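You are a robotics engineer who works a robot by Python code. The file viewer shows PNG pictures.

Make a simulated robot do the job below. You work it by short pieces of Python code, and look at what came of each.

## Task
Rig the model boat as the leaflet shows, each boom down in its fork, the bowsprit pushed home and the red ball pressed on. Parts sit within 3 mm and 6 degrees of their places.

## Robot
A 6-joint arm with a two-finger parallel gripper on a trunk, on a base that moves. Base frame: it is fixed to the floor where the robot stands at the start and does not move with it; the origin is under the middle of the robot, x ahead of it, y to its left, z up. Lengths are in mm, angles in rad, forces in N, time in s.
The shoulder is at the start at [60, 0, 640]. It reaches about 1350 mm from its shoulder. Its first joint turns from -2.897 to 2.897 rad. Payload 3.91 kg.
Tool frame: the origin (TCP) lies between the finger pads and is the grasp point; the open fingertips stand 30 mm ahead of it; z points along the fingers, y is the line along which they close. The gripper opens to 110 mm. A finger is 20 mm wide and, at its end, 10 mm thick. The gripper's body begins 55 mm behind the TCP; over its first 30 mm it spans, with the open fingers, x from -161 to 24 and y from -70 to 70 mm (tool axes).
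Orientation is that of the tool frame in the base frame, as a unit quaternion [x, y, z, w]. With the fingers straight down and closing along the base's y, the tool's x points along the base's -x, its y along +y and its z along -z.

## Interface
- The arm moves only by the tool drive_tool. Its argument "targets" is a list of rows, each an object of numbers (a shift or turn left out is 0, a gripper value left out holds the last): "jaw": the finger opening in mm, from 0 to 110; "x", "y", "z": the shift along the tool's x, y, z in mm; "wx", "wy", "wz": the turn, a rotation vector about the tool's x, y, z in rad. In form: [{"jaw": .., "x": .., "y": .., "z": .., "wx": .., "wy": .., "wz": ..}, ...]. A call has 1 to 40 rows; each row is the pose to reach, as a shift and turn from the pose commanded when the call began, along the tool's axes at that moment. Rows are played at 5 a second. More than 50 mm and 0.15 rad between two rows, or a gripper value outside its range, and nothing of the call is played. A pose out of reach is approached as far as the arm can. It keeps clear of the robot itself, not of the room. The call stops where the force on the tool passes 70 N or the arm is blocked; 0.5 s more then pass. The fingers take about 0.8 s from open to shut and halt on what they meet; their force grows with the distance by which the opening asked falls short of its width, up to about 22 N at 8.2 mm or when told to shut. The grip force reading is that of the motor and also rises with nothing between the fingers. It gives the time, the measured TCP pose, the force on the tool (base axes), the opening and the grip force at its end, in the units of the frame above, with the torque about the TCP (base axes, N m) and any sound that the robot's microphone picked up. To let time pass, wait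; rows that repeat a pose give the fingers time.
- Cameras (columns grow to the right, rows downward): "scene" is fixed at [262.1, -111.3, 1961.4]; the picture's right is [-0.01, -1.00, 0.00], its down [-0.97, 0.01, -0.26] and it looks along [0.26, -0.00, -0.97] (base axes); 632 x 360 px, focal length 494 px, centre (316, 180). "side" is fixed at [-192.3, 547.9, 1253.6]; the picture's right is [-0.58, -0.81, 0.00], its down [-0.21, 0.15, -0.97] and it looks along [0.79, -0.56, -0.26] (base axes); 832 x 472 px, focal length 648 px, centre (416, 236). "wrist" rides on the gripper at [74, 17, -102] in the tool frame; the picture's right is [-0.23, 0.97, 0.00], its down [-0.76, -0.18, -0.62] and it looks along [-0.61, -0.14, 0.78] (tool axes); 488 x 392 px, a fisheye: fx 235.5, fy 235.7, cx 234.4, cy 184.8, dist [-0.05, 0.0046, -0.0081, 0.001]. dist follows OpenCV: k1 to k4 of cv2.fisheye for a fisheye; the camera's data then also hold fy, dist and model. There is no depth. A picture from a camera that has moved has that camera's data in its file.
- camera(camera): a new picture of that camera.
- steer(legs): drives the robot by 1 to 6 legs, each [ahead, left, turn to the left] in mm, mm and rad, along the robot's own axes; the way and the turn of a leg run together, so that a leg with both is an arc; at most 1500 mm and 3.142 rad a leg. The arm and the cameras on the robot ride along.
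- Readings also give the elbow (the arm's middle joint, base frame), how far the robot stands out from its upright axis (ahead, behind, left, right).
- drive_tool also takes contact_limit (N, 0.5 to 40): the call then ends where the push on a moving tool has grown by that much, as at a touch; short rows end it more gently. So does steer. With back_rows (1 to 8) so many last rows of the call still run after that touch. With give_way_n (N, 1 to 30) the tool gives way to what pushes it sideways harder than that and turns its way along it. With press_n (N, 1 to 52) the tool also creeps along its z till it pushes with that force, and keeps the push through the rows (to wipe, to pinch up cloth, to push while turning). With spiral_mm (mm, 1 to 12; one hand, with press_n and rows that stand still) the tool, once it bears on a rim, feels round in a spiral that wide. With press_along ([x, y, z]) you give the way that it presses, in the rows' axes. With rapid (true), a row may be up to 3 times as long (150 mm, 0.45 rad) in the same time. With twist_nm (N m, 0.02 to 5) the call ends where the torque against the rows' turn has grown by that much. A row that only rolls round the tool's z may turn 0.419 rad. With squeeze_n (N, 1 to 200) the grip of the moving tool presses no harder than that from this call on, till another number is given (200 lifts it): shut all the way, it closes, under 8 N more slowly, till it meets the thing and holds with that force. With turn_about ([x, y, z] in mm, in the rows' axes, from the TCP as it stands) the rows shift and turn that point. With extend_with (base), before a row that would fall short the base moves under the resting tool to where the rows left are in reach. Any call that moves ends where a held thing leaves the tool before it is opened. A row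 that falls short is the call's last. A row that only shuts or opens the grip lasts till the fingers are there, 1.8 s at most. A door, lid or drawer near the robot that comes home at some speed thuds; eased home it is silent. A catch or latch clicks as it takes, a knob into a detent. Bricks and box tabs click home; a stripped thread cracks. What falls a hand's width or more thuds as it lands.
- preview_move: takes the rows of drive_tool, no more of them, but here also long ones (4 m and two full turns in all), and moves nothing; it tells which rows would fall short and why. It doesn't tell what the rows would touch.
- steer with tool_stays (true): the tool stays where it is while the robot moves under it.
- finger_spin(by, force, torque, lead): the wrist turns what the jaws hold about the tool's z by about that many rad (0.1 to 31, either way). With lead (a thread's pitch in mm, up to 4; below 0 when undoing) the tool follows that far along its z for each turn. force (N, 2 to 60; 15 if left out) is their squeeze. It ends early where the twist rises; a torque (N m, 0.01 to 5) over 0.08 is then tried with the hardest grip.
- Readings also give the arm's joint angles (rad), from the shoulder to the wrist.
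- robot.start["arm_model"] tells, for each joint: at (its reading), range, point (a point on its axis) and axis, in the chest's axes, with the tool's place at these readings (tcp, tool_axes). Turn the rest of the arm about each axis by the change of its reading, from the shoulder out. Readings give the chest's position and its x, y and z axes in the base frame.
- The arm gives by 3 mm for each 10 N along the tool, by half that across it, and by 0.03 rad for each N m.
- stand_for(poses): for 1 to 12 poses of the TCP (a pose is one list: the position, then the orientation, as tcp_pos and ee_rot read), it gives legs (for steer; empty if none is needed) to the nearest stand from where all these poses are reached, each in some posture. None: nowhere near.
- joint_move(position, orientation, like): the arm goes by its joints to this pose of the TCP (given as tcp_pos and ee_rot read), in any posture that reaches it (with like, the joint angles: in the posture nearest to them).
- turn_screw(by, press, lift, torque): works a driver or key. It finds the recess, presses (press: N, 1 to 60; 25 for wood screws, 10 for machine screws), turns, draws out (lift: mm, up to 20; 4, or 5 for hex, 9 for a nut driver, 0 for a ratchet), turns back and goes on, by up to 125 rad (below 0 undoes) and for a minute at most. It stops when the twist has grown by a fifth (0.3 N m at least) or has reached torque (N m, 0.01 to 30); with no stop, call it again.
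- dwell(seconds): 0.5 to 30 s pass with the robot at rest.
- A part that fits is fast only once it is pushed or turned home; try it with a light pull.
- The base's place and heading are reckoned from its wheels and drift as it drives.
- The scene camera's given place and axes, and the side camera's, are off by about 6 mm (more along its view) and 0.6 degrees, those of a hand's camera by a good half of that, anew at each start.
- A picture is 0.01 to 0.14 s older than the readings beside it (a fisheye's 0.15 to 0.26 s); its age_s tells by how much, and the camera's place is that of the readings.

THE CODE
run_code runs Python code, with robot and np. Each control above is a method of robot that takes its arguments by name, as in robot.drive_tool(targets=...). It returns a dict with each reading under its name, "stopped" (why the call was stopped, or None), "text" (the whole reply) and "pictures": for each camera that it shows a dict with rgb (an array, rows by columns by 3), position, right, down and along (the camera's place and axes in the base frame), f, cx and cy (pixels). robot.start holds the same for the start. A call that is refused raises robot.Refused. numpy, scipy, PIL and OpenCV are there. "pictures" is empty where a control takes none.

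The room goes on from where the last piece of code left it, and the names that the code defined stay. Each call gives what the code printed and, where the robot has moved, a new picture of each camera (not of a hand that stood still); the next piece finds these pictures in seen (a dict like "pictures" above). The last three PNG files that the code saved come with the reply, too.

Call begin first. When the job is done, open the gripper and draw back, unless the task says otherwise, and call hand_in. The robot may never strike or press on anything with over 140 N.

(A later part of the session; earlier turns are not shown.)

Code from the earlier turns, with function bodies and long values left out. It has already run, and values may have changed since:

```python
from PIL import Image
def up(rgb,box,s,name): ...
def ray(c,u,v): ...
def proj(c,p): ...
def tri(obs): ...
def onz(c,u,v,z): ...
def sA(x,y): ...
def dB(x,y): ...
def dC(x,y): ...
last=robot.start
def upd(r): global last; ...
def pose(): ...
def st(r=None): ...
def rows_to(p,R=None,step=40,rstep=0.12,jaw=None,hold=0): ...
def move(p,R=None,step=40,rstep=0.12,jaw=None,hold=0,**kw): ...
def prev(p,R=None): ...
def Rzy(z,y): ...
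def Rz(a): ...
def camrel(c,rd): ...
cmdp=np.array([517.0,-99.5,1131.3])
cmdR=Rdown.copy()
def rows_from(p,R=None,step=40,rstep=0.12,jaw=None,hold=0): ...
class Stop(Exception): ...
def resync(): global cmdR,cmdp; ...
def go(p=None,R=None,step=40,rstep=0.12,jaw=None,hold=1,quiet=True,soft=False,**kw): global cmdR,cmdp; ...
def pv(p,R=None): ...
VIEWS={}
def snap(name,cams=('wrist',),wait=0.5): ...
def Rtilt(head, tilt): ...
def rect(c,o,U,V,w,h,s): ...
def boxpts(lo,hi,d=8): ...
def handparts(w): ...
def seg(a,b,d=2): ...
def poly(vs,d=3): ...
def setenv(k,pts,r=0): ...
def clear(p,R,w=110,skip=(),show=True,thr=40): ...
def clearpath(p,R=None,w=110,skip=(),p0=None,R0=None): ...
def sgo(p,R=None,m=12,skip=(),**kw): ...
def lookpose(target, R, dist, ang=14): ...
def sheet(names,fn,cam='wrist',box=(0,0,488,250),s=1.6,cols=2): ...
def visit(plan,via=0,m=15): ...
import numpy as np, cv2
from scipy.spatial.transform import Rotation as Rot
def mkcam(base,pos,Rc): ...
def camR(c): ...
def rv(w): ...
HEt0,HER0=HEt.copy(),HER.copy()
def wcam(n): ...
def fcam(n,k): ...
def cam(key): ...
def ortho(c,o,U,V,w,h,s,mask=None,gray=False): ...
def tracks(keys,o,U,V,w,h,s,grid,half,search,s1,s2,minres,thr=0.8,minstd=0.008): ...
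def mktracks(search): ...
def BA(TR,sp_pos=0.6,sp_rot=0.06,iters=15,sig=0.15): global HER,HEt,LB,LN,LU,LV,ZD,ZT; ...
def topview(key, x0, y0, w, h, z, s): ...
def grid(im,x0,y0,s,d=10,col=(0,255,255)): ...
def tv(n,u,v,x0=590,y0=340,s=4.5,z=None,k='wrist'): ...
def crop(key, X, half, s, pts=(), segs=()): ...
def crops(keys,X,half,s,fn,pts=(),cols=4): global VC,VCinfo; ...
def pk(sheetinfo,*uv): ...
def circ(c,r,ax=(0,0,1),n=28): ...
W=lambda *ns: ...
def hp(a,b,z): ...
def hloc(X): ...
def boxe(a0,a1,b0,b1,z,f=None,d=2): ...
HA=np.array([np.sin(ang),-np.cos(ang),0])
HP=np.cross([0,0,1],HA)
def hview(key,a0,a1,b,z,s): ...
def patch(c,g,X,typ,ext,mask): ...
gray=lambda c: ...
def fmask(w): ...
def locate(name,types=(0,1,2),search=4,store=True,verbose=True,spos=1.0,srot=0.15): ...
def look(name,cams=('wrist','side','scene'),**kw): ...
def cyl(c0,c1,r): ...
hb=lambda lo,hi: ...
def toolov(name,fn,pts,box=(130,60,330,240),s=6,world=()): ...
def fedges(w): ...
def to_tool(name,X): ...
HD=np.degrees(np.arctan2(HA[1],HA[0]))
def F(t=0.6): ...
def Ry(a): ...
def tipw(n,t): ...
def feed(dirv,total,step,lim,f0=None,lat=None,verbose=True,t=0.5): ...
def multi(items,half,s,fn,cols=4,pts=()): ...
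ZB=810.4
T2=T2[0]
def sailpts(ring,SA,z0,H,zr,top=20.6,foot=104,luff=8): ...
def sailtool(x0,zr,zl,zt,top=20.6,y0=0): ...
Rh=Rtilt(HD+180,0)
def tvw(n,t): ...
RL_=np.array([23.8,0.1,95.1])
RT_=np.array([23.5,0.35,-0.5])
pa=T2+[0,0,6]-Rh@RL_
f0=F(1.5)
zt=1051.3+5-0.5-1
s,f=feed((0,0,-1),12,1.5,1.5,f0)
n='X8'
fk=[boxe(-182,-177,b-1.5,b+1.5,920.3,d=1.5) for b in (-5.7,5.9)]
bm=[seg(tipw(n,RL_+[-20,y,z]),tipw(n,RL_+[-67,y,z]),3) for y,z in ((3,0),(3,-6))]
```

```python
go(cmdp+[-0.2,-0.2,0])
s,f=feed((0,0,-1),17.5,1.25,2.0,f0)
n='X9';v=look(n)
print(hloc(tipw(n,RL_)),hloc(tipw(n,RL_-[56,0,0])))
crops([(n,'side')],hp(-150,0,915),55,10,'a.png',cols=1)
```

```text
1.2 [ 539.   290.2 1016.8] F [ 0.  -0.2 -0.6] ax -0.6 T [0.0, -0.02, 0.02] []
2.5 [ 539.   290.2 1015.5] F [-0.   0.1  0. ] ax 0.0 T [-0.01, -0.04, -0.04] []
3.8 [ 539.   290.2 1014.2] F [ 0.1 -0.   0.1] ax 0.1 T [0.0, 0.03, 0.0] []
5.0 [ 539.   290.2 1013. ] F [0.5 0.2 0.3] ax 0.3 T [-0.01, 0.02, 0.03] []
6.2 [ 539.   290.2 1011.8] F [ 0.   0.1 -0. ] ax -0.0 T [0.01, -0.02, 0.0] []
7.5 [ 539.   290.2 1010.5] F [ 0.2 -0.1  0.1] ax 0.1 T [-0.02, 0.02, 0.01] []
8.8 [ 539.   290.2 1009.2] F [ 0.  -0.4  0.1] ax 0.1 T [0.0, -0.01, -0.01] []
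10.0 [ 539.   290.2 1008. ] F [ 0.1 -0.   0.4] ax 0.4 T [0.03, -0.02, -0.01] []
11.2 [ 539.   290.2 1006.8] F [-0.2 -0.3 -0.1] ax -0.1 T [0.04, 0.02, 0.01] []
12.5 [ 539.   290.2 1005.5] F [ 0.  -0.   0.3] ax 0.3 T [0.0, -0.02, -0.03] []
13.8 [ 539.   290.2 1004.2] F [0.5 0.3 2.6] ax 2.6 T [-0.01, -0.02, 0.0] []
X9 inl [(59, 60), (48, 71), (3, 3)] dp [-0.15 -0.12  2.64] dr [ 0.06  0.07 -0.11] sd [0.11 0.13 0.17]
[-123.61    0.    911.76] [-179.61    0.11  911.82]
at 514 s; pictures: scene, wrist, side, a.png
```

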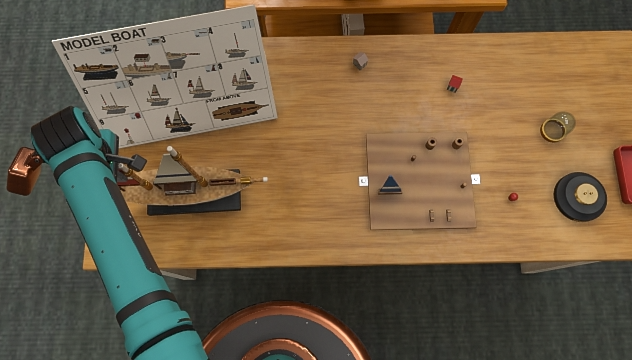

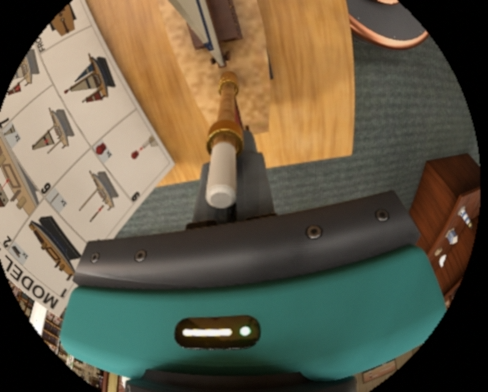

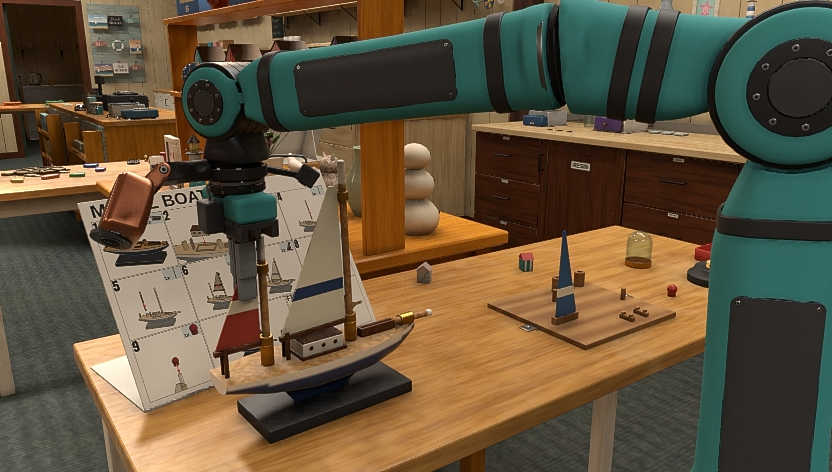

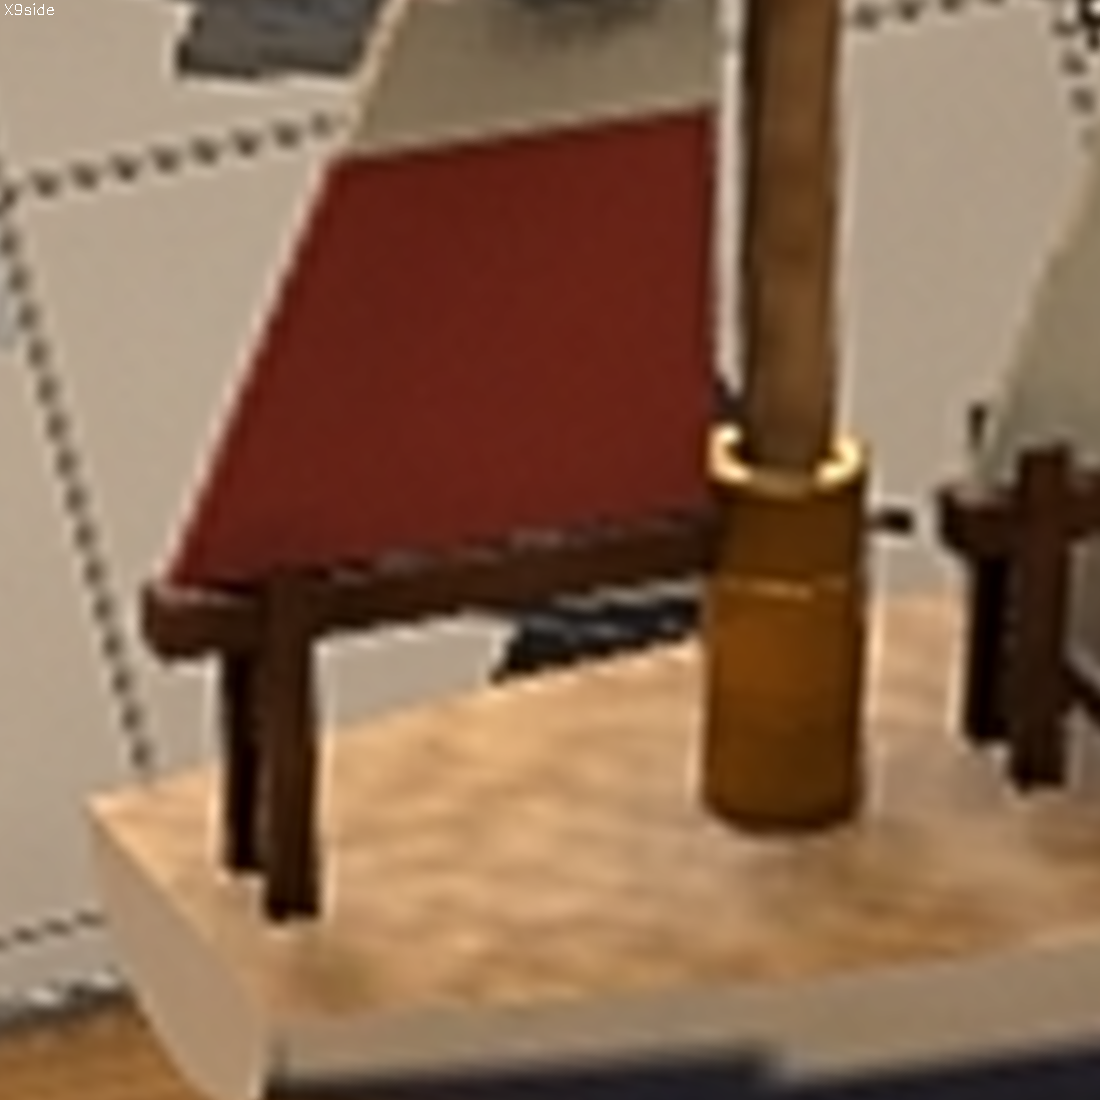

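```python
go(cmdp+[0,0,0.8]);go(jaw=26,hold=4);go(cmdp+[0,0,60],step=10,contact_limit=3);go(cmdp+[0,0,100],step=20)
v=look('X10')
setenv('miz',np.vstack([poly([hp(-191,0,910),hp(-131,0,910),hp(-131,0,1026),hp(-145,0,1026)],2),cyl(hp(-124,0,1006),hp(-124,0,1016),6)]),2.5)
setenv('jib',poly([(539,-262,812),(538.5,-311,812),(532,-267,980),(532,-262,980)],1.5),1.5)
setenv('pegs',np.vstack([cyl((550.5,-461.6,810),(550.5,-461.6,832),5),cyl((653.3,-455,810),(653.3,-455,840),10),cyl((653.3,-391,810),(653.3,-391,840),10),cyl((620,-346,810),(620,-346,832),5),boxpts((465,-427,810),(494,-376,823),4)]))
setenv('board',boxpts((450,-480,801),(690,-240,ZB),4))
sgo([450,280,1180]);sgo([440,-150,1180],step=35)
for t in (58,62,70):
    Rj=Rtilt(90,t);pj=np.array([538.4,-297,890.])
    print(t,end=' ');pv(pj,Rj);clear(pj,Rj,26,skip=('jib',))
    Rk=Rtilt(HD+180,t);pk_=hp(18.3+35.3,0,962);pv(pk_,Rk);clear(pk_,Rk,26)
```

```text
X10 inl [(89, 89), (74, 93), (4, 4)] dp [0.41 0.15 2.04] dr [-0.01  0.04 -0.14] sd [0.3  0.32 0.21]
58 every row is in reach
[(23.8, 'cam', 'pegs'), (36.3, 'cam', 'board')]
every row is in reach
[(9.9, 'brown', 'mastT'), (21.4, 'fing', 'mastT'), (24.6, 'brown', 'main'), (31.0, 'fing', 'main'), (38.7, 'fing', 'hullfit')]
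62 every row is in reach
[(14.8, 'cam', 'pegs'), (27.3, 'cam', 'board'), (39.7, 'cam', 'table')]
every row is in reach
[(21.0, 'fing', 'mastT'), (21.6, 'brown', 'mastT'), (30.6, 'fing', 'main'), (34.0, 'brown', 'main'), (38.7, 'fing', 'hullfit'), (39.5, 'cam', 'sprit')]
70 every row is in reach
[(0.6, 'cam', 'pegs'), (10.1, 'cam', 'board'), (22.6, 'cam', 'table')]
every row is in reach
[(20.6, 'fing', 'mastT'), (25.9, 'cam', 'sprit'), (30.2, 'fing', 'main'), (39.5, 'fing', 'hullfit')]
at 526 s; pictures: scene, wrist, side
```

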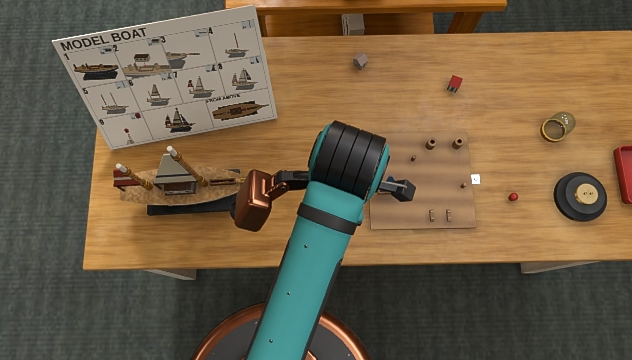

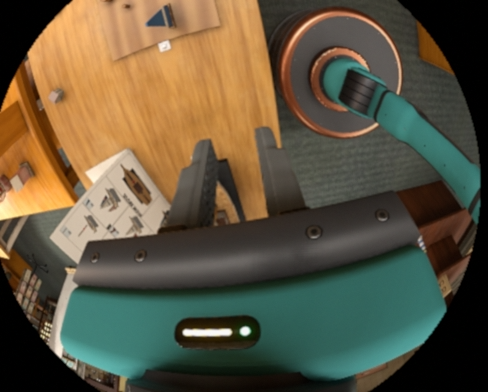

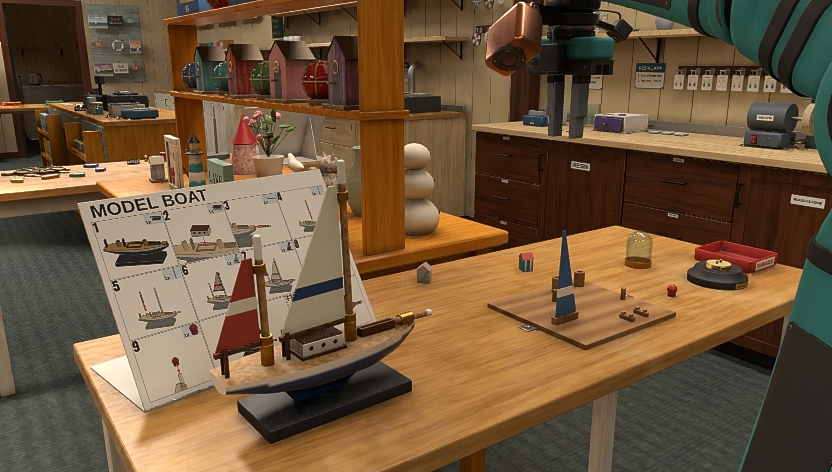

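```python
Rj=Rtilt(90,61);pj=np.array([538.4,-297,890.])
sgo([520,-330,1130],Rtilt(90,20),step=30)
sgo([538.4,-380,1020],Rj,step=25,jaw=60);look('J0');print(last['joint angles'])
sgo(pj-Rj[:,2]*55,step=20);look('J1');print(last['joint angles'])
jp=[seg((539,-261.7,820),(532,-261.7,980),4),seg((538.4,-311.1,820),(532,-266.7,980),4)]
m1=multi([(k,(538,-290,835)) for k in W('J0','J1','X1','X2')],42,8,'a.png',cols=2,pts=jp)
```

```text
err [-6.4 21.1 45.8] [-17.59  -0.33  -0.57]
t 528.7 pos [532.0, -358.9, 1065.8] q [-0.655, 0.659, 0.258, 0.265] F [-0.5, 0.4, 0.1] T [-0.01, 0.01, 0.02] w 60.3 ff 0.1 stop None
    out of reach, approached as far as the arm can: row 4 (row 4: joint 5 at its end (1 is at the shoulder); short by 9.0 mm and 0.07 rad)
    joints allow a turn about the tool's z of: [4.538, 0.0]
J0 too few 0
[0.817, 0.148, 0.0, 1.511, 0.555, 2.011, -2.281]
err [ -5.3 -12.3  40.2] [-17.56  -0.23  -0.42]
t 530.7 pos [533.1, -357.4, 956.9] q [-0.655, 0.658, 0.259, 0.264] F [-0.5, -0.4, 0.0] T [0.04, -0.01, 0.0] w 60.3 ff 0.0 stop None
    joints allow a turn about the tool's z of: [5.061, -0.175]
J1 too few 0
[0.815, 0.166, 0.0, 1.689, 0.518, 1.841, -2.386]
at 531 s; pictures: scene, wrist, side, a.png
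```

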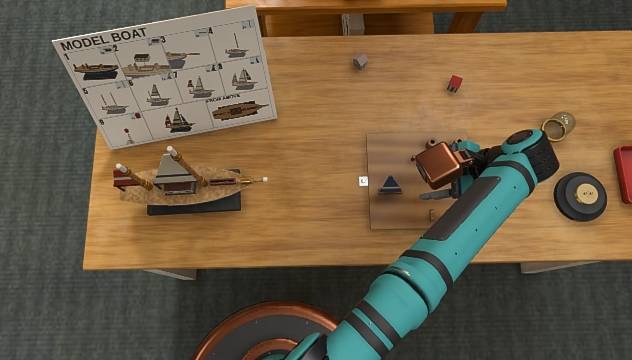

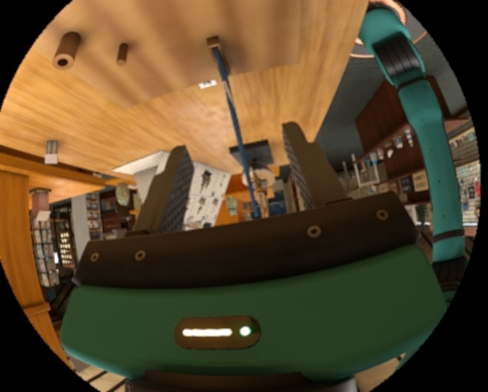

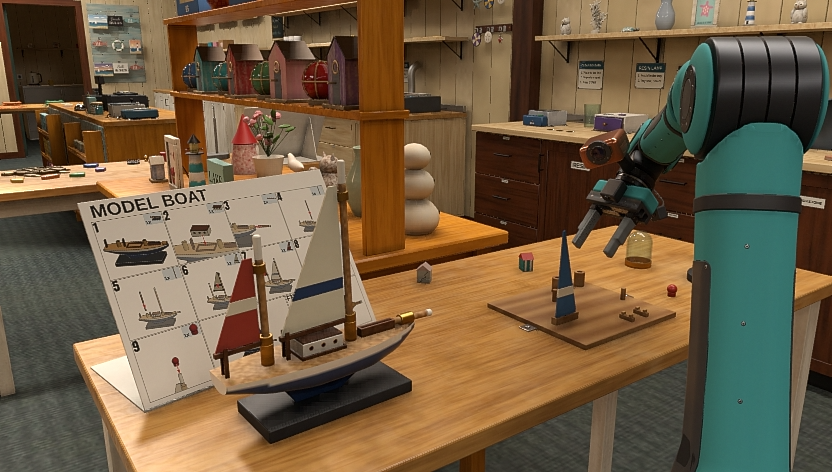

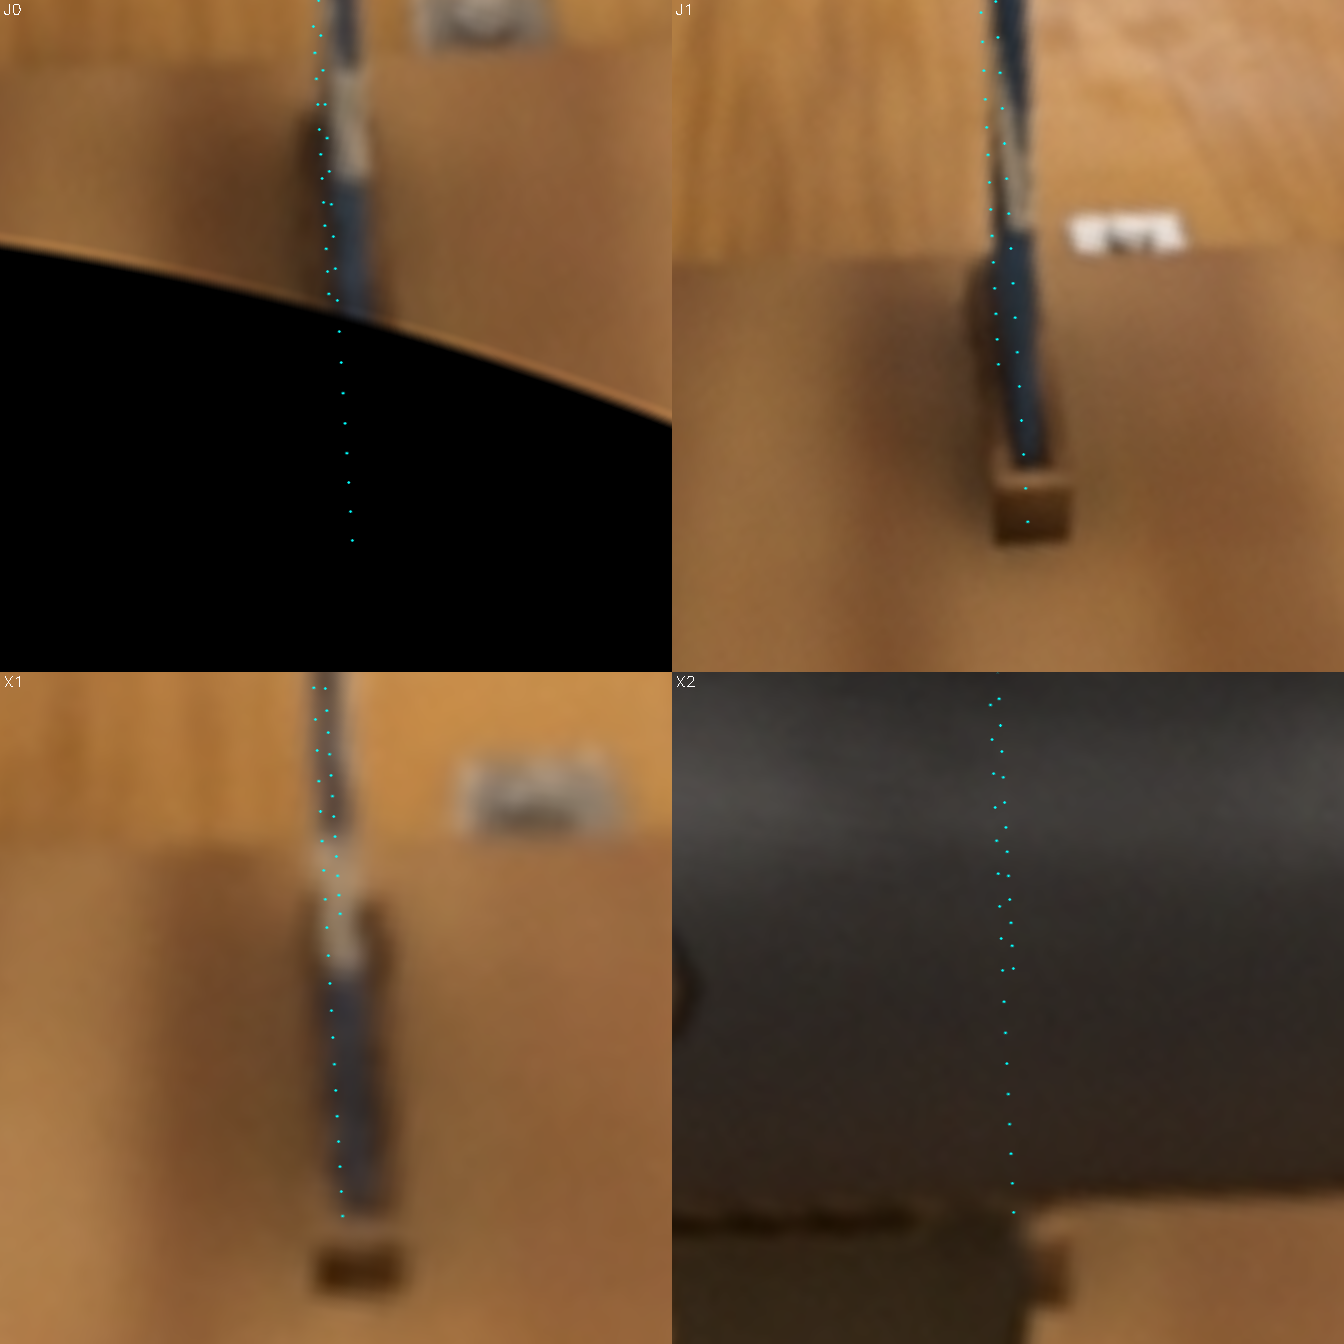

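```python
_go=go
def go(p=None,R=None,**kw):
    r=_go(p,R,**kw)
    if 'out of reach' in r['text']:
        resync(); raise Stop('short')
    return r
def resync2(n=6):
    global cmdp,cmdR
    ps=[];Rs=[];off=0
    for i in range(n):
        d=-4 if i%2==0 else 4;off+=d
        upd(robot.drive_tool(targets=[dict(z=d)]*3));p,R=pose();c=robot.camera(camera='wrist')['pictures']['wrist']
        ps+=[p-R[:,2]*off,c['position']-R@HEt0-R[:,2]*off];Rs.append(R)
    cmdp=np.mean(ps,0)-np.array([0.59,-0.56,-0.29]);cmdR=Rot.from_matrix(Rs).mean().as_matrix();print(cmdp,np.std(ps,0))
resync2()
for n in ('J0','J1'): VIEWS.pop(n)
def pvpath(wps):
    rows=[]
    for p,R in wps:
        d=cmdR.T@(np.array(p,float)-cmdp);w=Rot.from_matrix(cmdR.T@R).as_rotvec();rows.append(dict(zip(['x','y','z','wx','wy','wz'],map(float,list(d)+list(w)))))
    print(robot.preview_move(targets=rows)['text'])
Rk=Rtilt(HD+180,61)
pvpath([(pj-Rj[:,2]*55,Rj),(pj,Rj),(pj+[0,0,20],Rj),(pj+[0,0,35],Rj),((538,-200,930),Rj),((545,-100,1000),Rk),((547,89,1000),Rk),((547,89,960),Rk)])
```

```text
[ 532.47 -356.79  956.06] [0.77 0.62 0.65]
every row is in reach
at 535 s; pictures: scene, wrist, side
```

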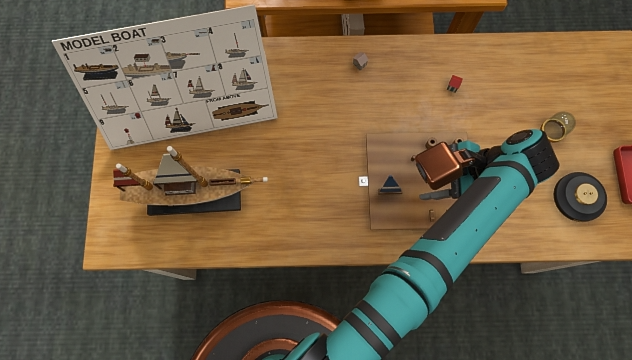

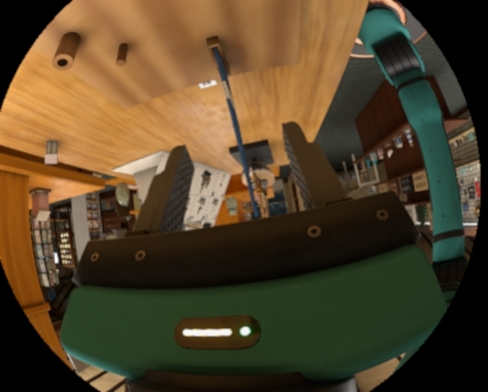

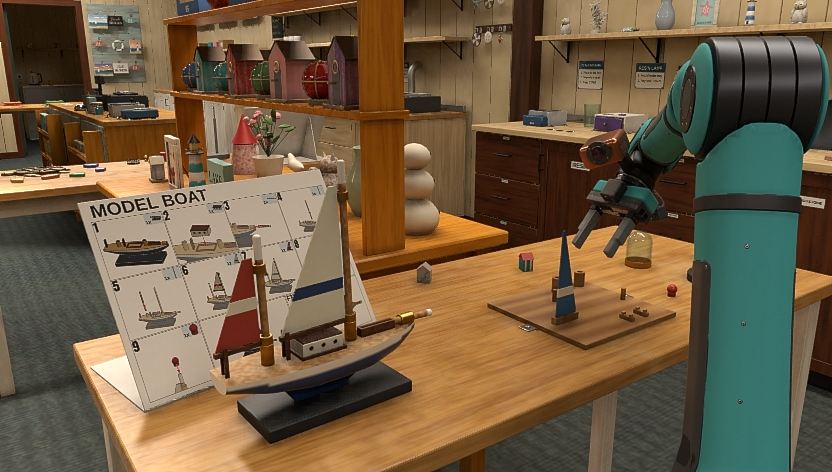

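```python
look('J0')
sgo(pj-Rj[:,2]*55,Rj,step=15,quiet=False);look('J1');print(last['joint angles'])
jp=[seg((539,-261.7,820),(532,-261.7,980),4),seg((538.4,-311.1,820),(532,-266.7,980),4)]
m1=multi([(k,(538,-290,835)) for k in W('J0','J1','X1','B2')],42,8,'a.png',cols=2,pts=jp)
```

```text
J0 too few 4
err [ 0.5  0.5 -1.8] [ 0.4  -0.14 -0.08]
t 537.0 pos [538.9, -344.6, 914.9] q [0.608, -0.608, -0.36, -0.362] F [0.1, -1.0, -0.3] T [0.0, 0.0, -0.05] w 60.3 ff 0.0 stop None
    joints allow a turn about the tool's z of: [4.712, 0.0]
J1 too few 0
[0.834, 0.248, 0.0, 1.752, 0.696, 1.969, -2.419]
at 538 s; pictures: scene, wrist, side, a.png
```

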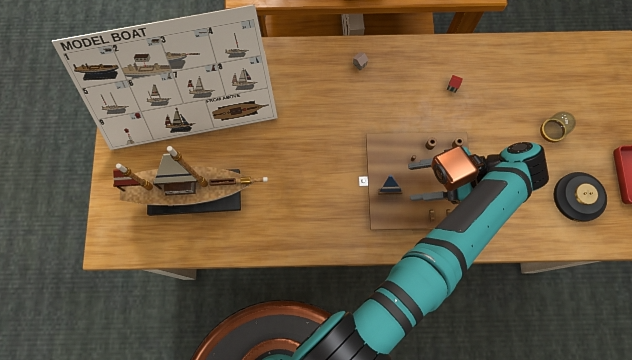

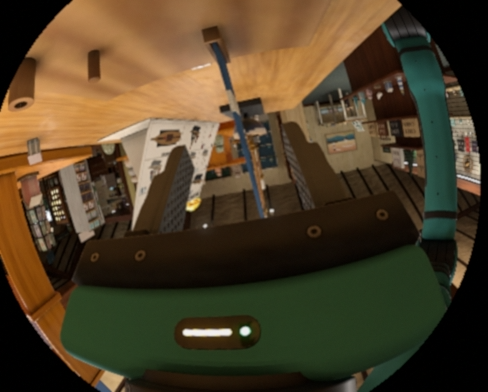

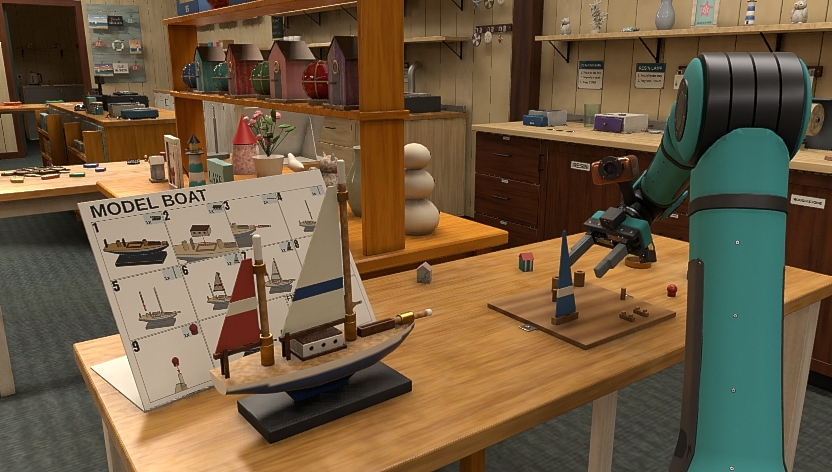

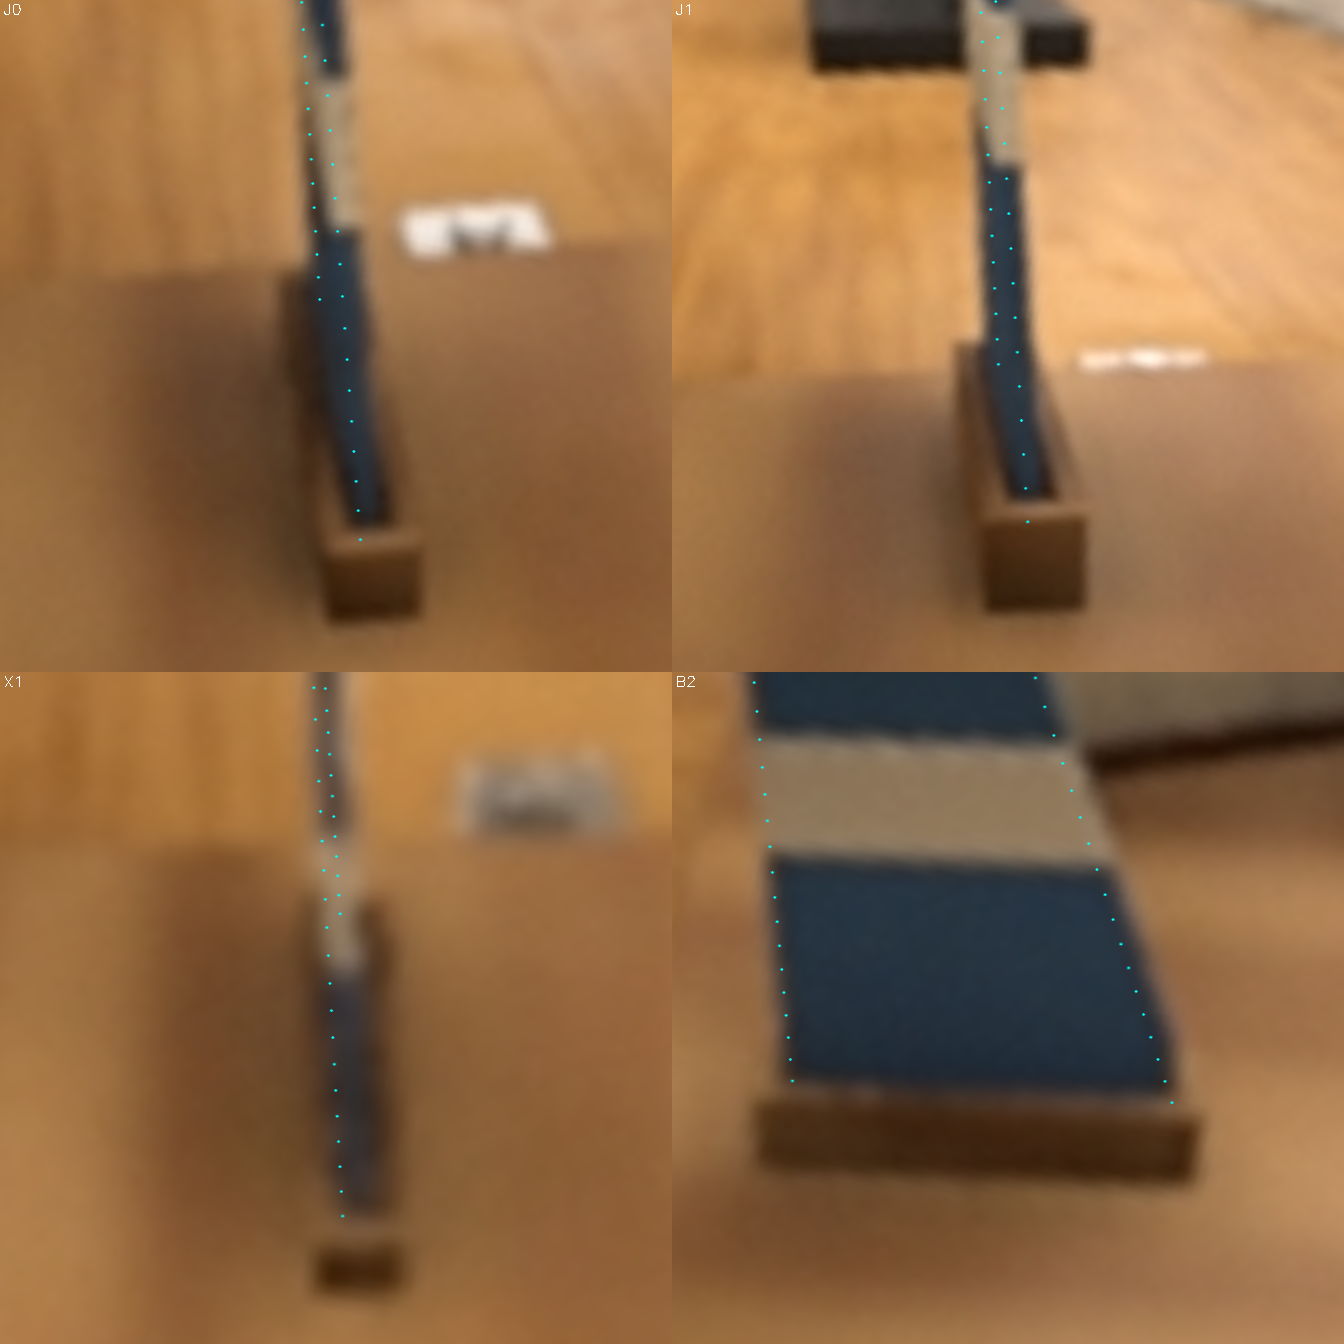

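```python
Rj=Rtilt(90.9,61);pj=np.array([539.2,-297,890.])
go(pj-Rj[:,2]*40,Rj,jaw=30,step=10)
go(pj,Rj,step=8,contact_limit=2)
snap('J2');f0=F(1)
go(jaw=14,hold=3);go(jaw=8,hold=3)
go(jaw=0,hold=6,squeeze_n=20,quiet=False)
snap('J3',('wrist','side'))
s,f=feed((0,0,1),8,2,4,f0)
go(cmdp+[0,0,22],step=4,contact_limit=4)
v=snap('J4',('wrist','side','scene'));st()
ax=np.array([np.cos(np.radians(90.9)),np.sin(np.radians(90.9)),0]);jb=np.array([538.65,-261.7,810.4])
JW=np.array([jb,jb-ax*50,jb-ax*50+[0,0,12],jb-ax*5+[0,0,169.6],jb+[0,0,169.6]]);JTl=(JW-pj)@Rj;print(JTl)
jt=[seg(JTl[i],JTl[(i+1)%5],3) for i in range(5)]
Image.fromarray(np.hstack([toolov(n,None,jt,box=(170,0,270,200),s=5) for n in ('J2','J3','J4')])).save('a.png')
crops([('J4','side')],tipw('J4',(JTl[0]+JTl[3])/2),100,5,'b.png',[np.array([tipw('J4',q) for q in s_]) for s_ in jt],cols=1)
```

```text
err [-1.1 -0.2  0.8] [ 0.11  0.02 -0.14]
t 546.2 pos [538.1, -297.2, 890.8] q [0.613, -0.605, -0.362, -0.357] F [0.5, 0.7, 1.5] T [0.04, -0.07, -0.01] w 2.5 ff 22.1 stop None
    mean force: [0.61, 0.21, 1.12]
    joints allow a turn about the tool's z of: [4.887, -0.175]
2.0 [ 539.2 -297.   892. ] F [ 0.6 -0.1 -0.8] ax 0.8 T [0.0, -0.06, -0.02] []
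4.0 [ 539.2 -297.   894. ] F [ 0.4 -0.2 -0.2] ax 0.2 T [0.01, -0.02, -0.01] []
6.0 [ 539.2 -297.   896. ] F [ 0.4 -0.2 -0.6] ax 0.6 T [0.01, -0.04, -0.02] []
8.0 [ 539.2 -297.   898. ] F [ 0.3 -0.3  0.1] ax -0.1 T [0.01, -0.03, -0.04] []
t 553.3 pos [539.4, -298.8, 919.6] q [0.614, -0.604, -0.364, -0.355] F [-1.5, 0.2, -0.7] T [0.03, -0.03, -0.02] w 2.5 ff 21.9 stop None
    mean force: [0.17, 0.03, -0.01]
[[ 52.5   -0.    69.47]
 [ 76.74  -0.    25.74]
 [ 66.25  -0.    19.92]
 [-93.41  -0.   -17.13]
 [-95.83  -0.   -12.76]]
at 553 s; pictures: scene, wrist, side, a.png, b.png
```

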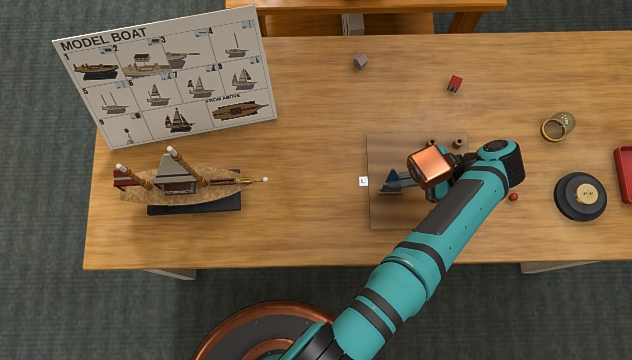

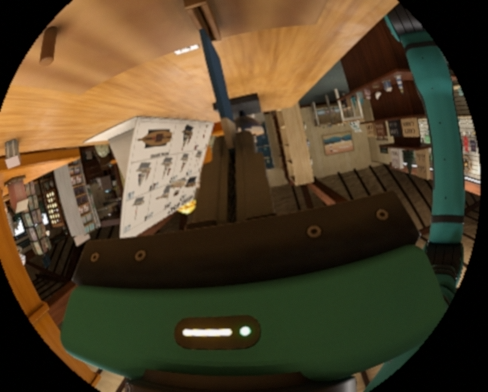

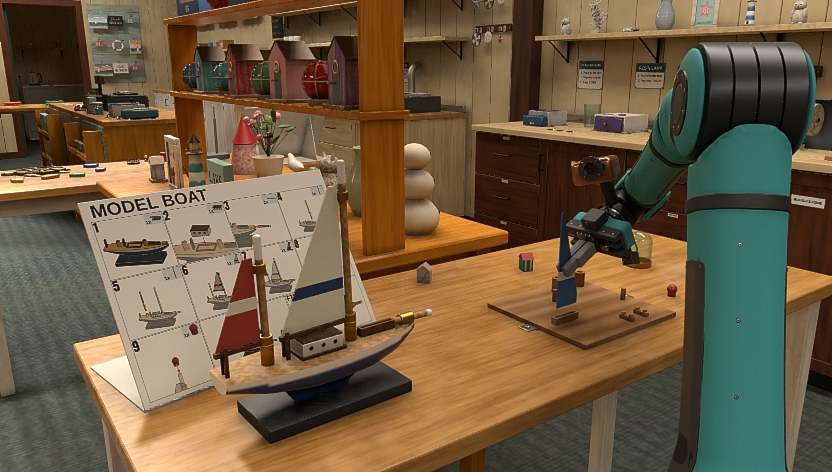

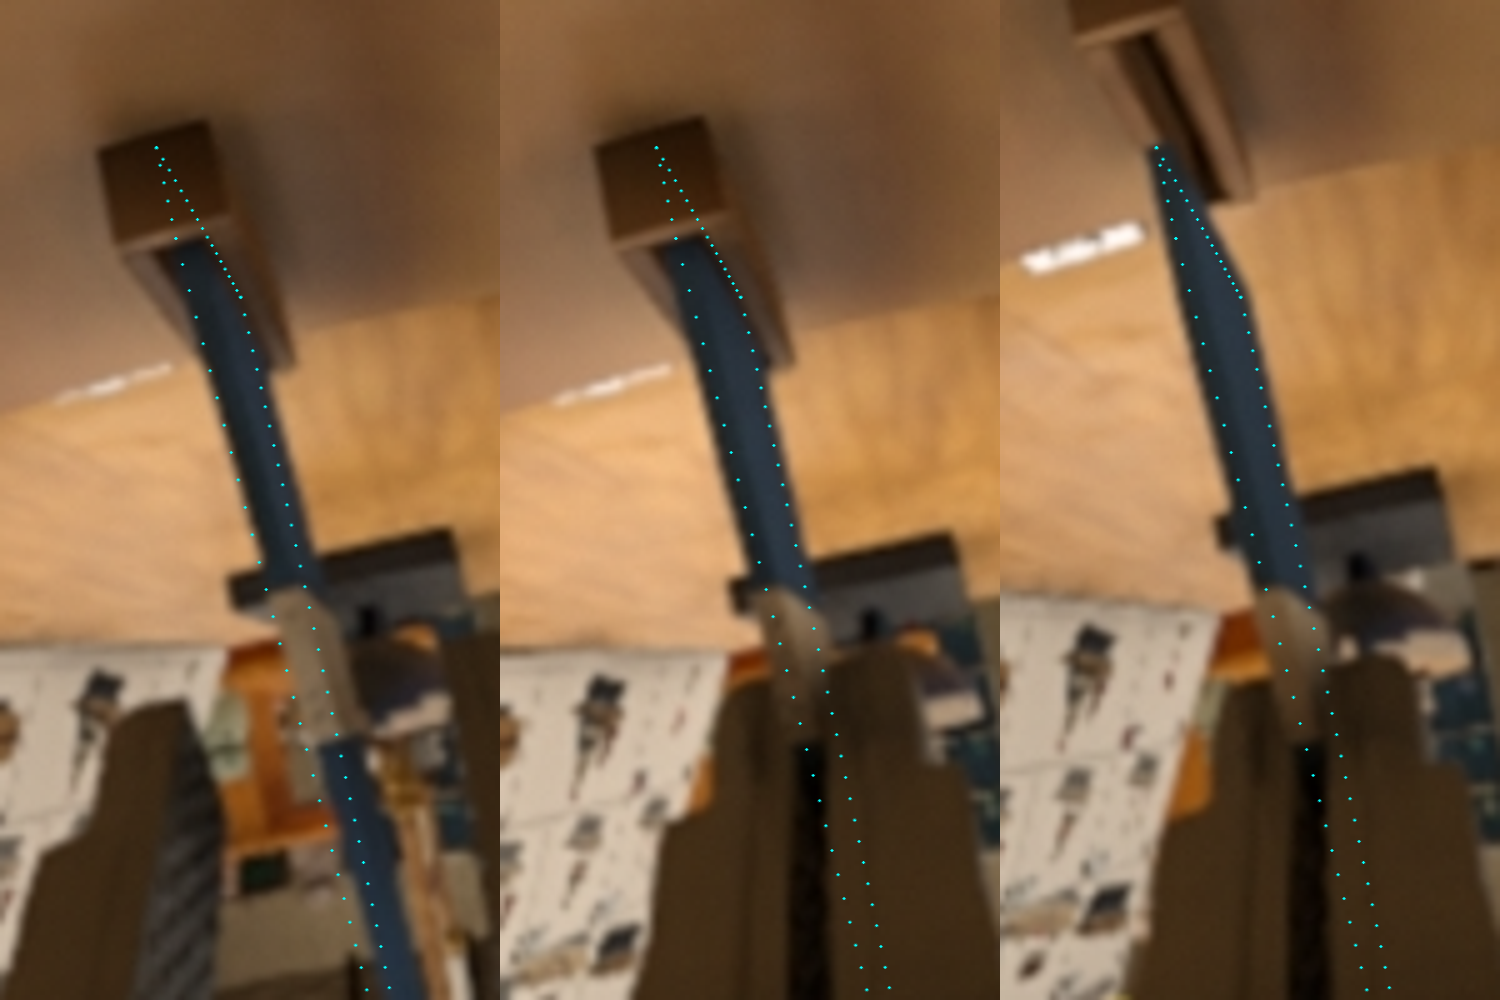

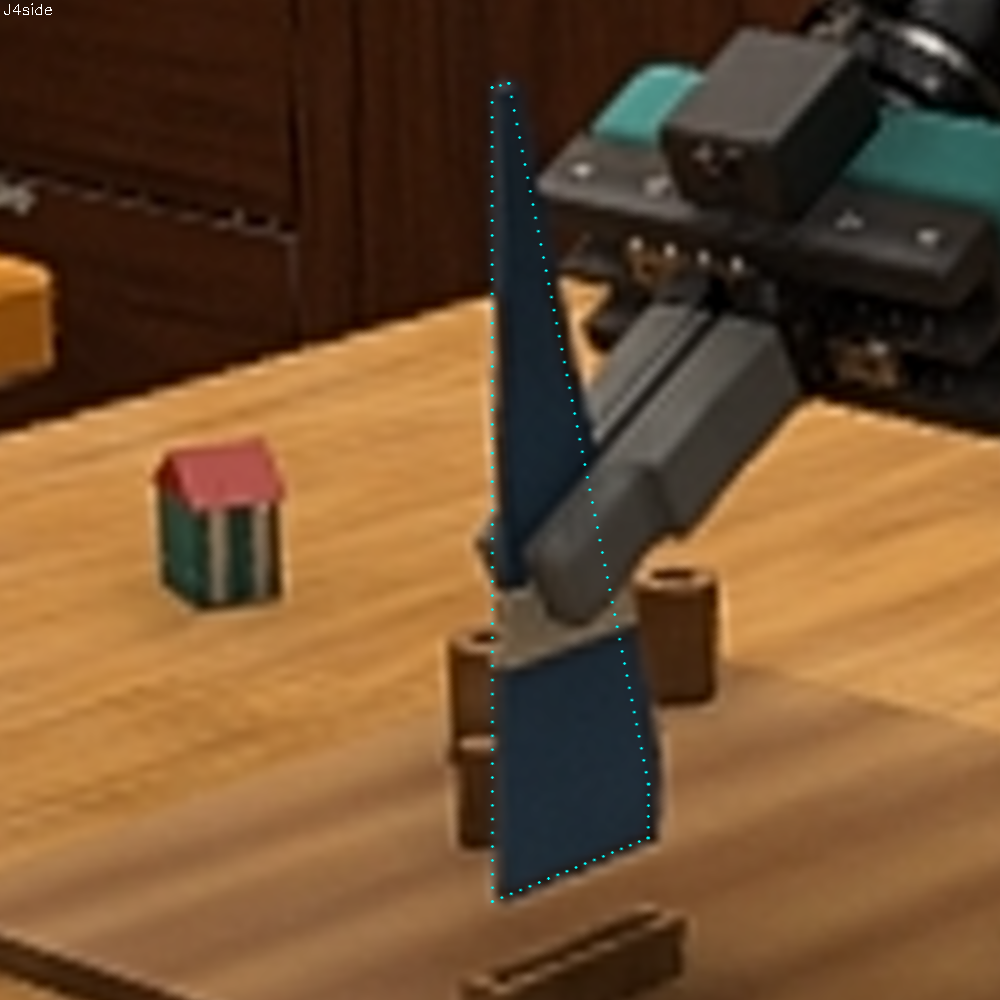

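```python
setenv('jib',None)
JC=(JTl[0]+JTl[1])/2+Rj.T@(-ax*0.7)
pa=hp(43,0.1,896.5+6)-Rk@JC;print(pa)
sgo([538,-200,930],Rj,step=20);sgo([548,-100,1000],Rk,step=25);sgo([pa[0]+2,pa[1]-40,1000],step=25);look('J5')
sgo([pa[0],pa[1],1000],step=10);go(pa,step=5,contact_limit=2)
n='J6';v=look(n);print(hloc(tipw(n,JTl[0])),hloc(tipw(n,JTl[1])),hloc(tipw(n,JTl[4])),(v['mp']-v['cmdp']))
sl=[boxe(17.5,68.5,-2.5,2.7,896.5),boxe(14.3,71.7,-6,6.2,896.5)]
crops([(n,'wrist'),(n,'side')],hp(45,0,903),35,10,'a.png',sl+[np.array([tipw(n,q) for q in s_]) for s_ in jt],cols=2)
```

```text
[547.88  90.36 982.1 ]
J5 inl [(85, 87), (5, 5), (1, 2)] dp [-0.74  0.07  1.38] dr [0.18 0.06 0.02] sd [0.21 0.22 0.2 ]
J6 inl [(72, 74), (1, 3), (0, 0)] dp [-0.87 -0.24  1.67] dr [0.17 0.   0.  ] sd [0.21 0.22 0.24]
[ 17.27  -0.78 904.28] [ 67.27  -0.78 904.13] [  17.76   -0.79 1073.88] [0.52 0.04 1.  ]
at 562 s; pictures: scene, wrist, side, a.png
```

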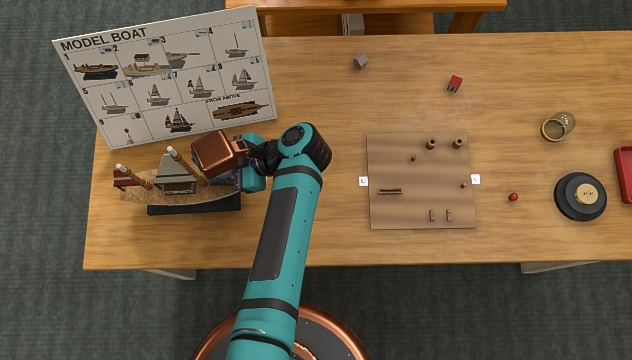

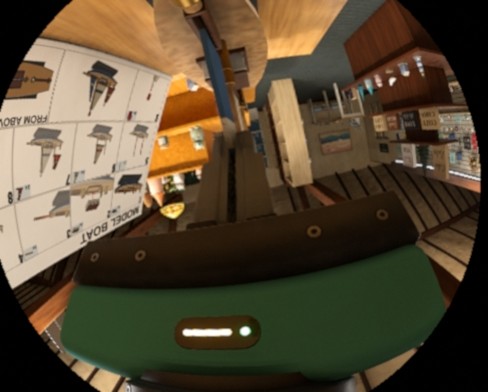

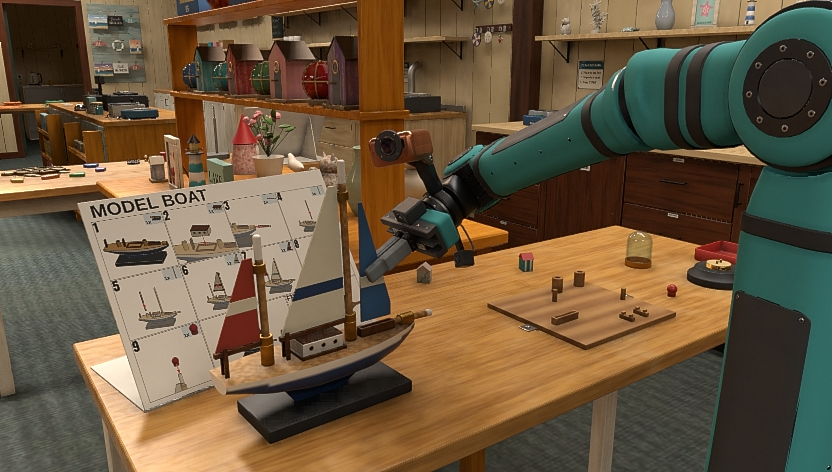

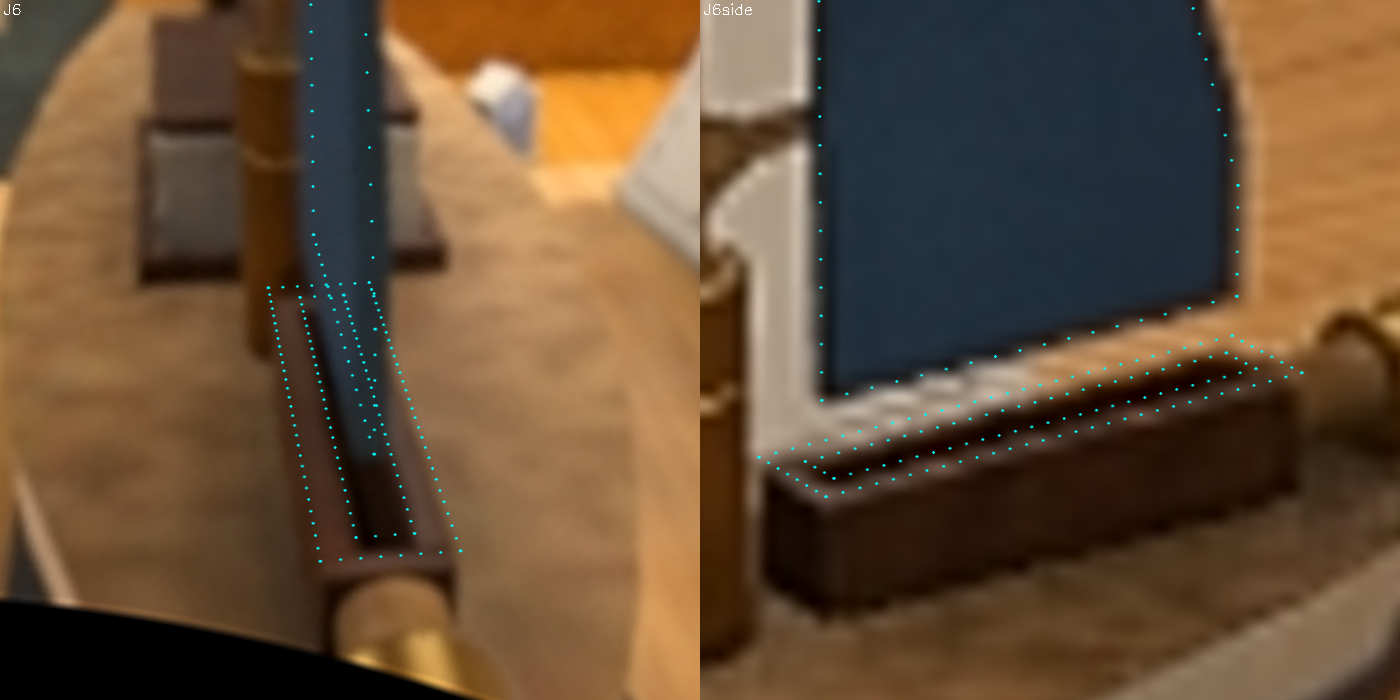

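```python
go(cmdp+HA*0.8+HP*0.8+[0,0,-5.5],step=3)
n='J7';v=look(n);print(hloc(tipw(n,JTl[0])),hloc(tipw(n,JTl[1])))
f0=F(1.5)
s,f=feed((0,0,-1),7,1.0,1.5,f0)
n='J8';v=look(n);print(hloc(tipw(n,JTl[0])),hloc(tipw(n,JTl[1])))
crops([('J7','wrist'),('J7','side'),(n,'wrist'),(n,'side')],hp(45,0,900),32,10,'a.png',cols=2)
```

```text
J7 inl [(77, 77), (0, 0), (0, 1)] dp [-0.79  0.09  1.07] dr [ 0.21 -0.1   0.03] sd [0.3  0.22 0.31]
[ 17.69   0.25 898.19] [ 67.69   0.28 898.01]
1.0 [548.7  89.6 975.6] F [-0.3  0.2 -0.2] ax -0.2 T [0.02, -0.02, 0.03] []
2.0 [548.7  89.6 974.6] F [-0.2  0.2 -0. ] ax -0.0 T [0.02, -0.03, -0.01] []
3.0 [548.7  89.6 973.6] F [ 0.2  0.  -0.4] ax -0.4 T [0.02, 0.01, -0.03] []
4.0 [548.7  89.6 972.6] F [-0.2  0.1  0.1] ax 0.1 T [-0.03, 0.04, -0.04] []
5.0 [548.7  89.6 971.6] F [ 0.1  0.1 -0.1] ax -0.1 T [-0.03, -0.04, 0.0] []
6.0 [548.7  89.6 970.6] F [-0.2 -0.5 -0. ] ax -0.0 T [-0.05, 0.01, -0.03] []
7.0 [548.7  89.6 969.6] F [-0.2  0.2  0. ] ax 0.0 T [-0.01, -0.02, 0.0] []
J8 inl [(76, 77), (1, 3), (1, 1)] dp [-0.71  0.33  1.07] dr [0.17 0.   0.02] sd [0.24 0.21 0.22]
[ 17.51   0.19 891.18] [ 67.51   0.21 891.03]
at 572 s; pictures: scene, wrist, side, a.png
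```

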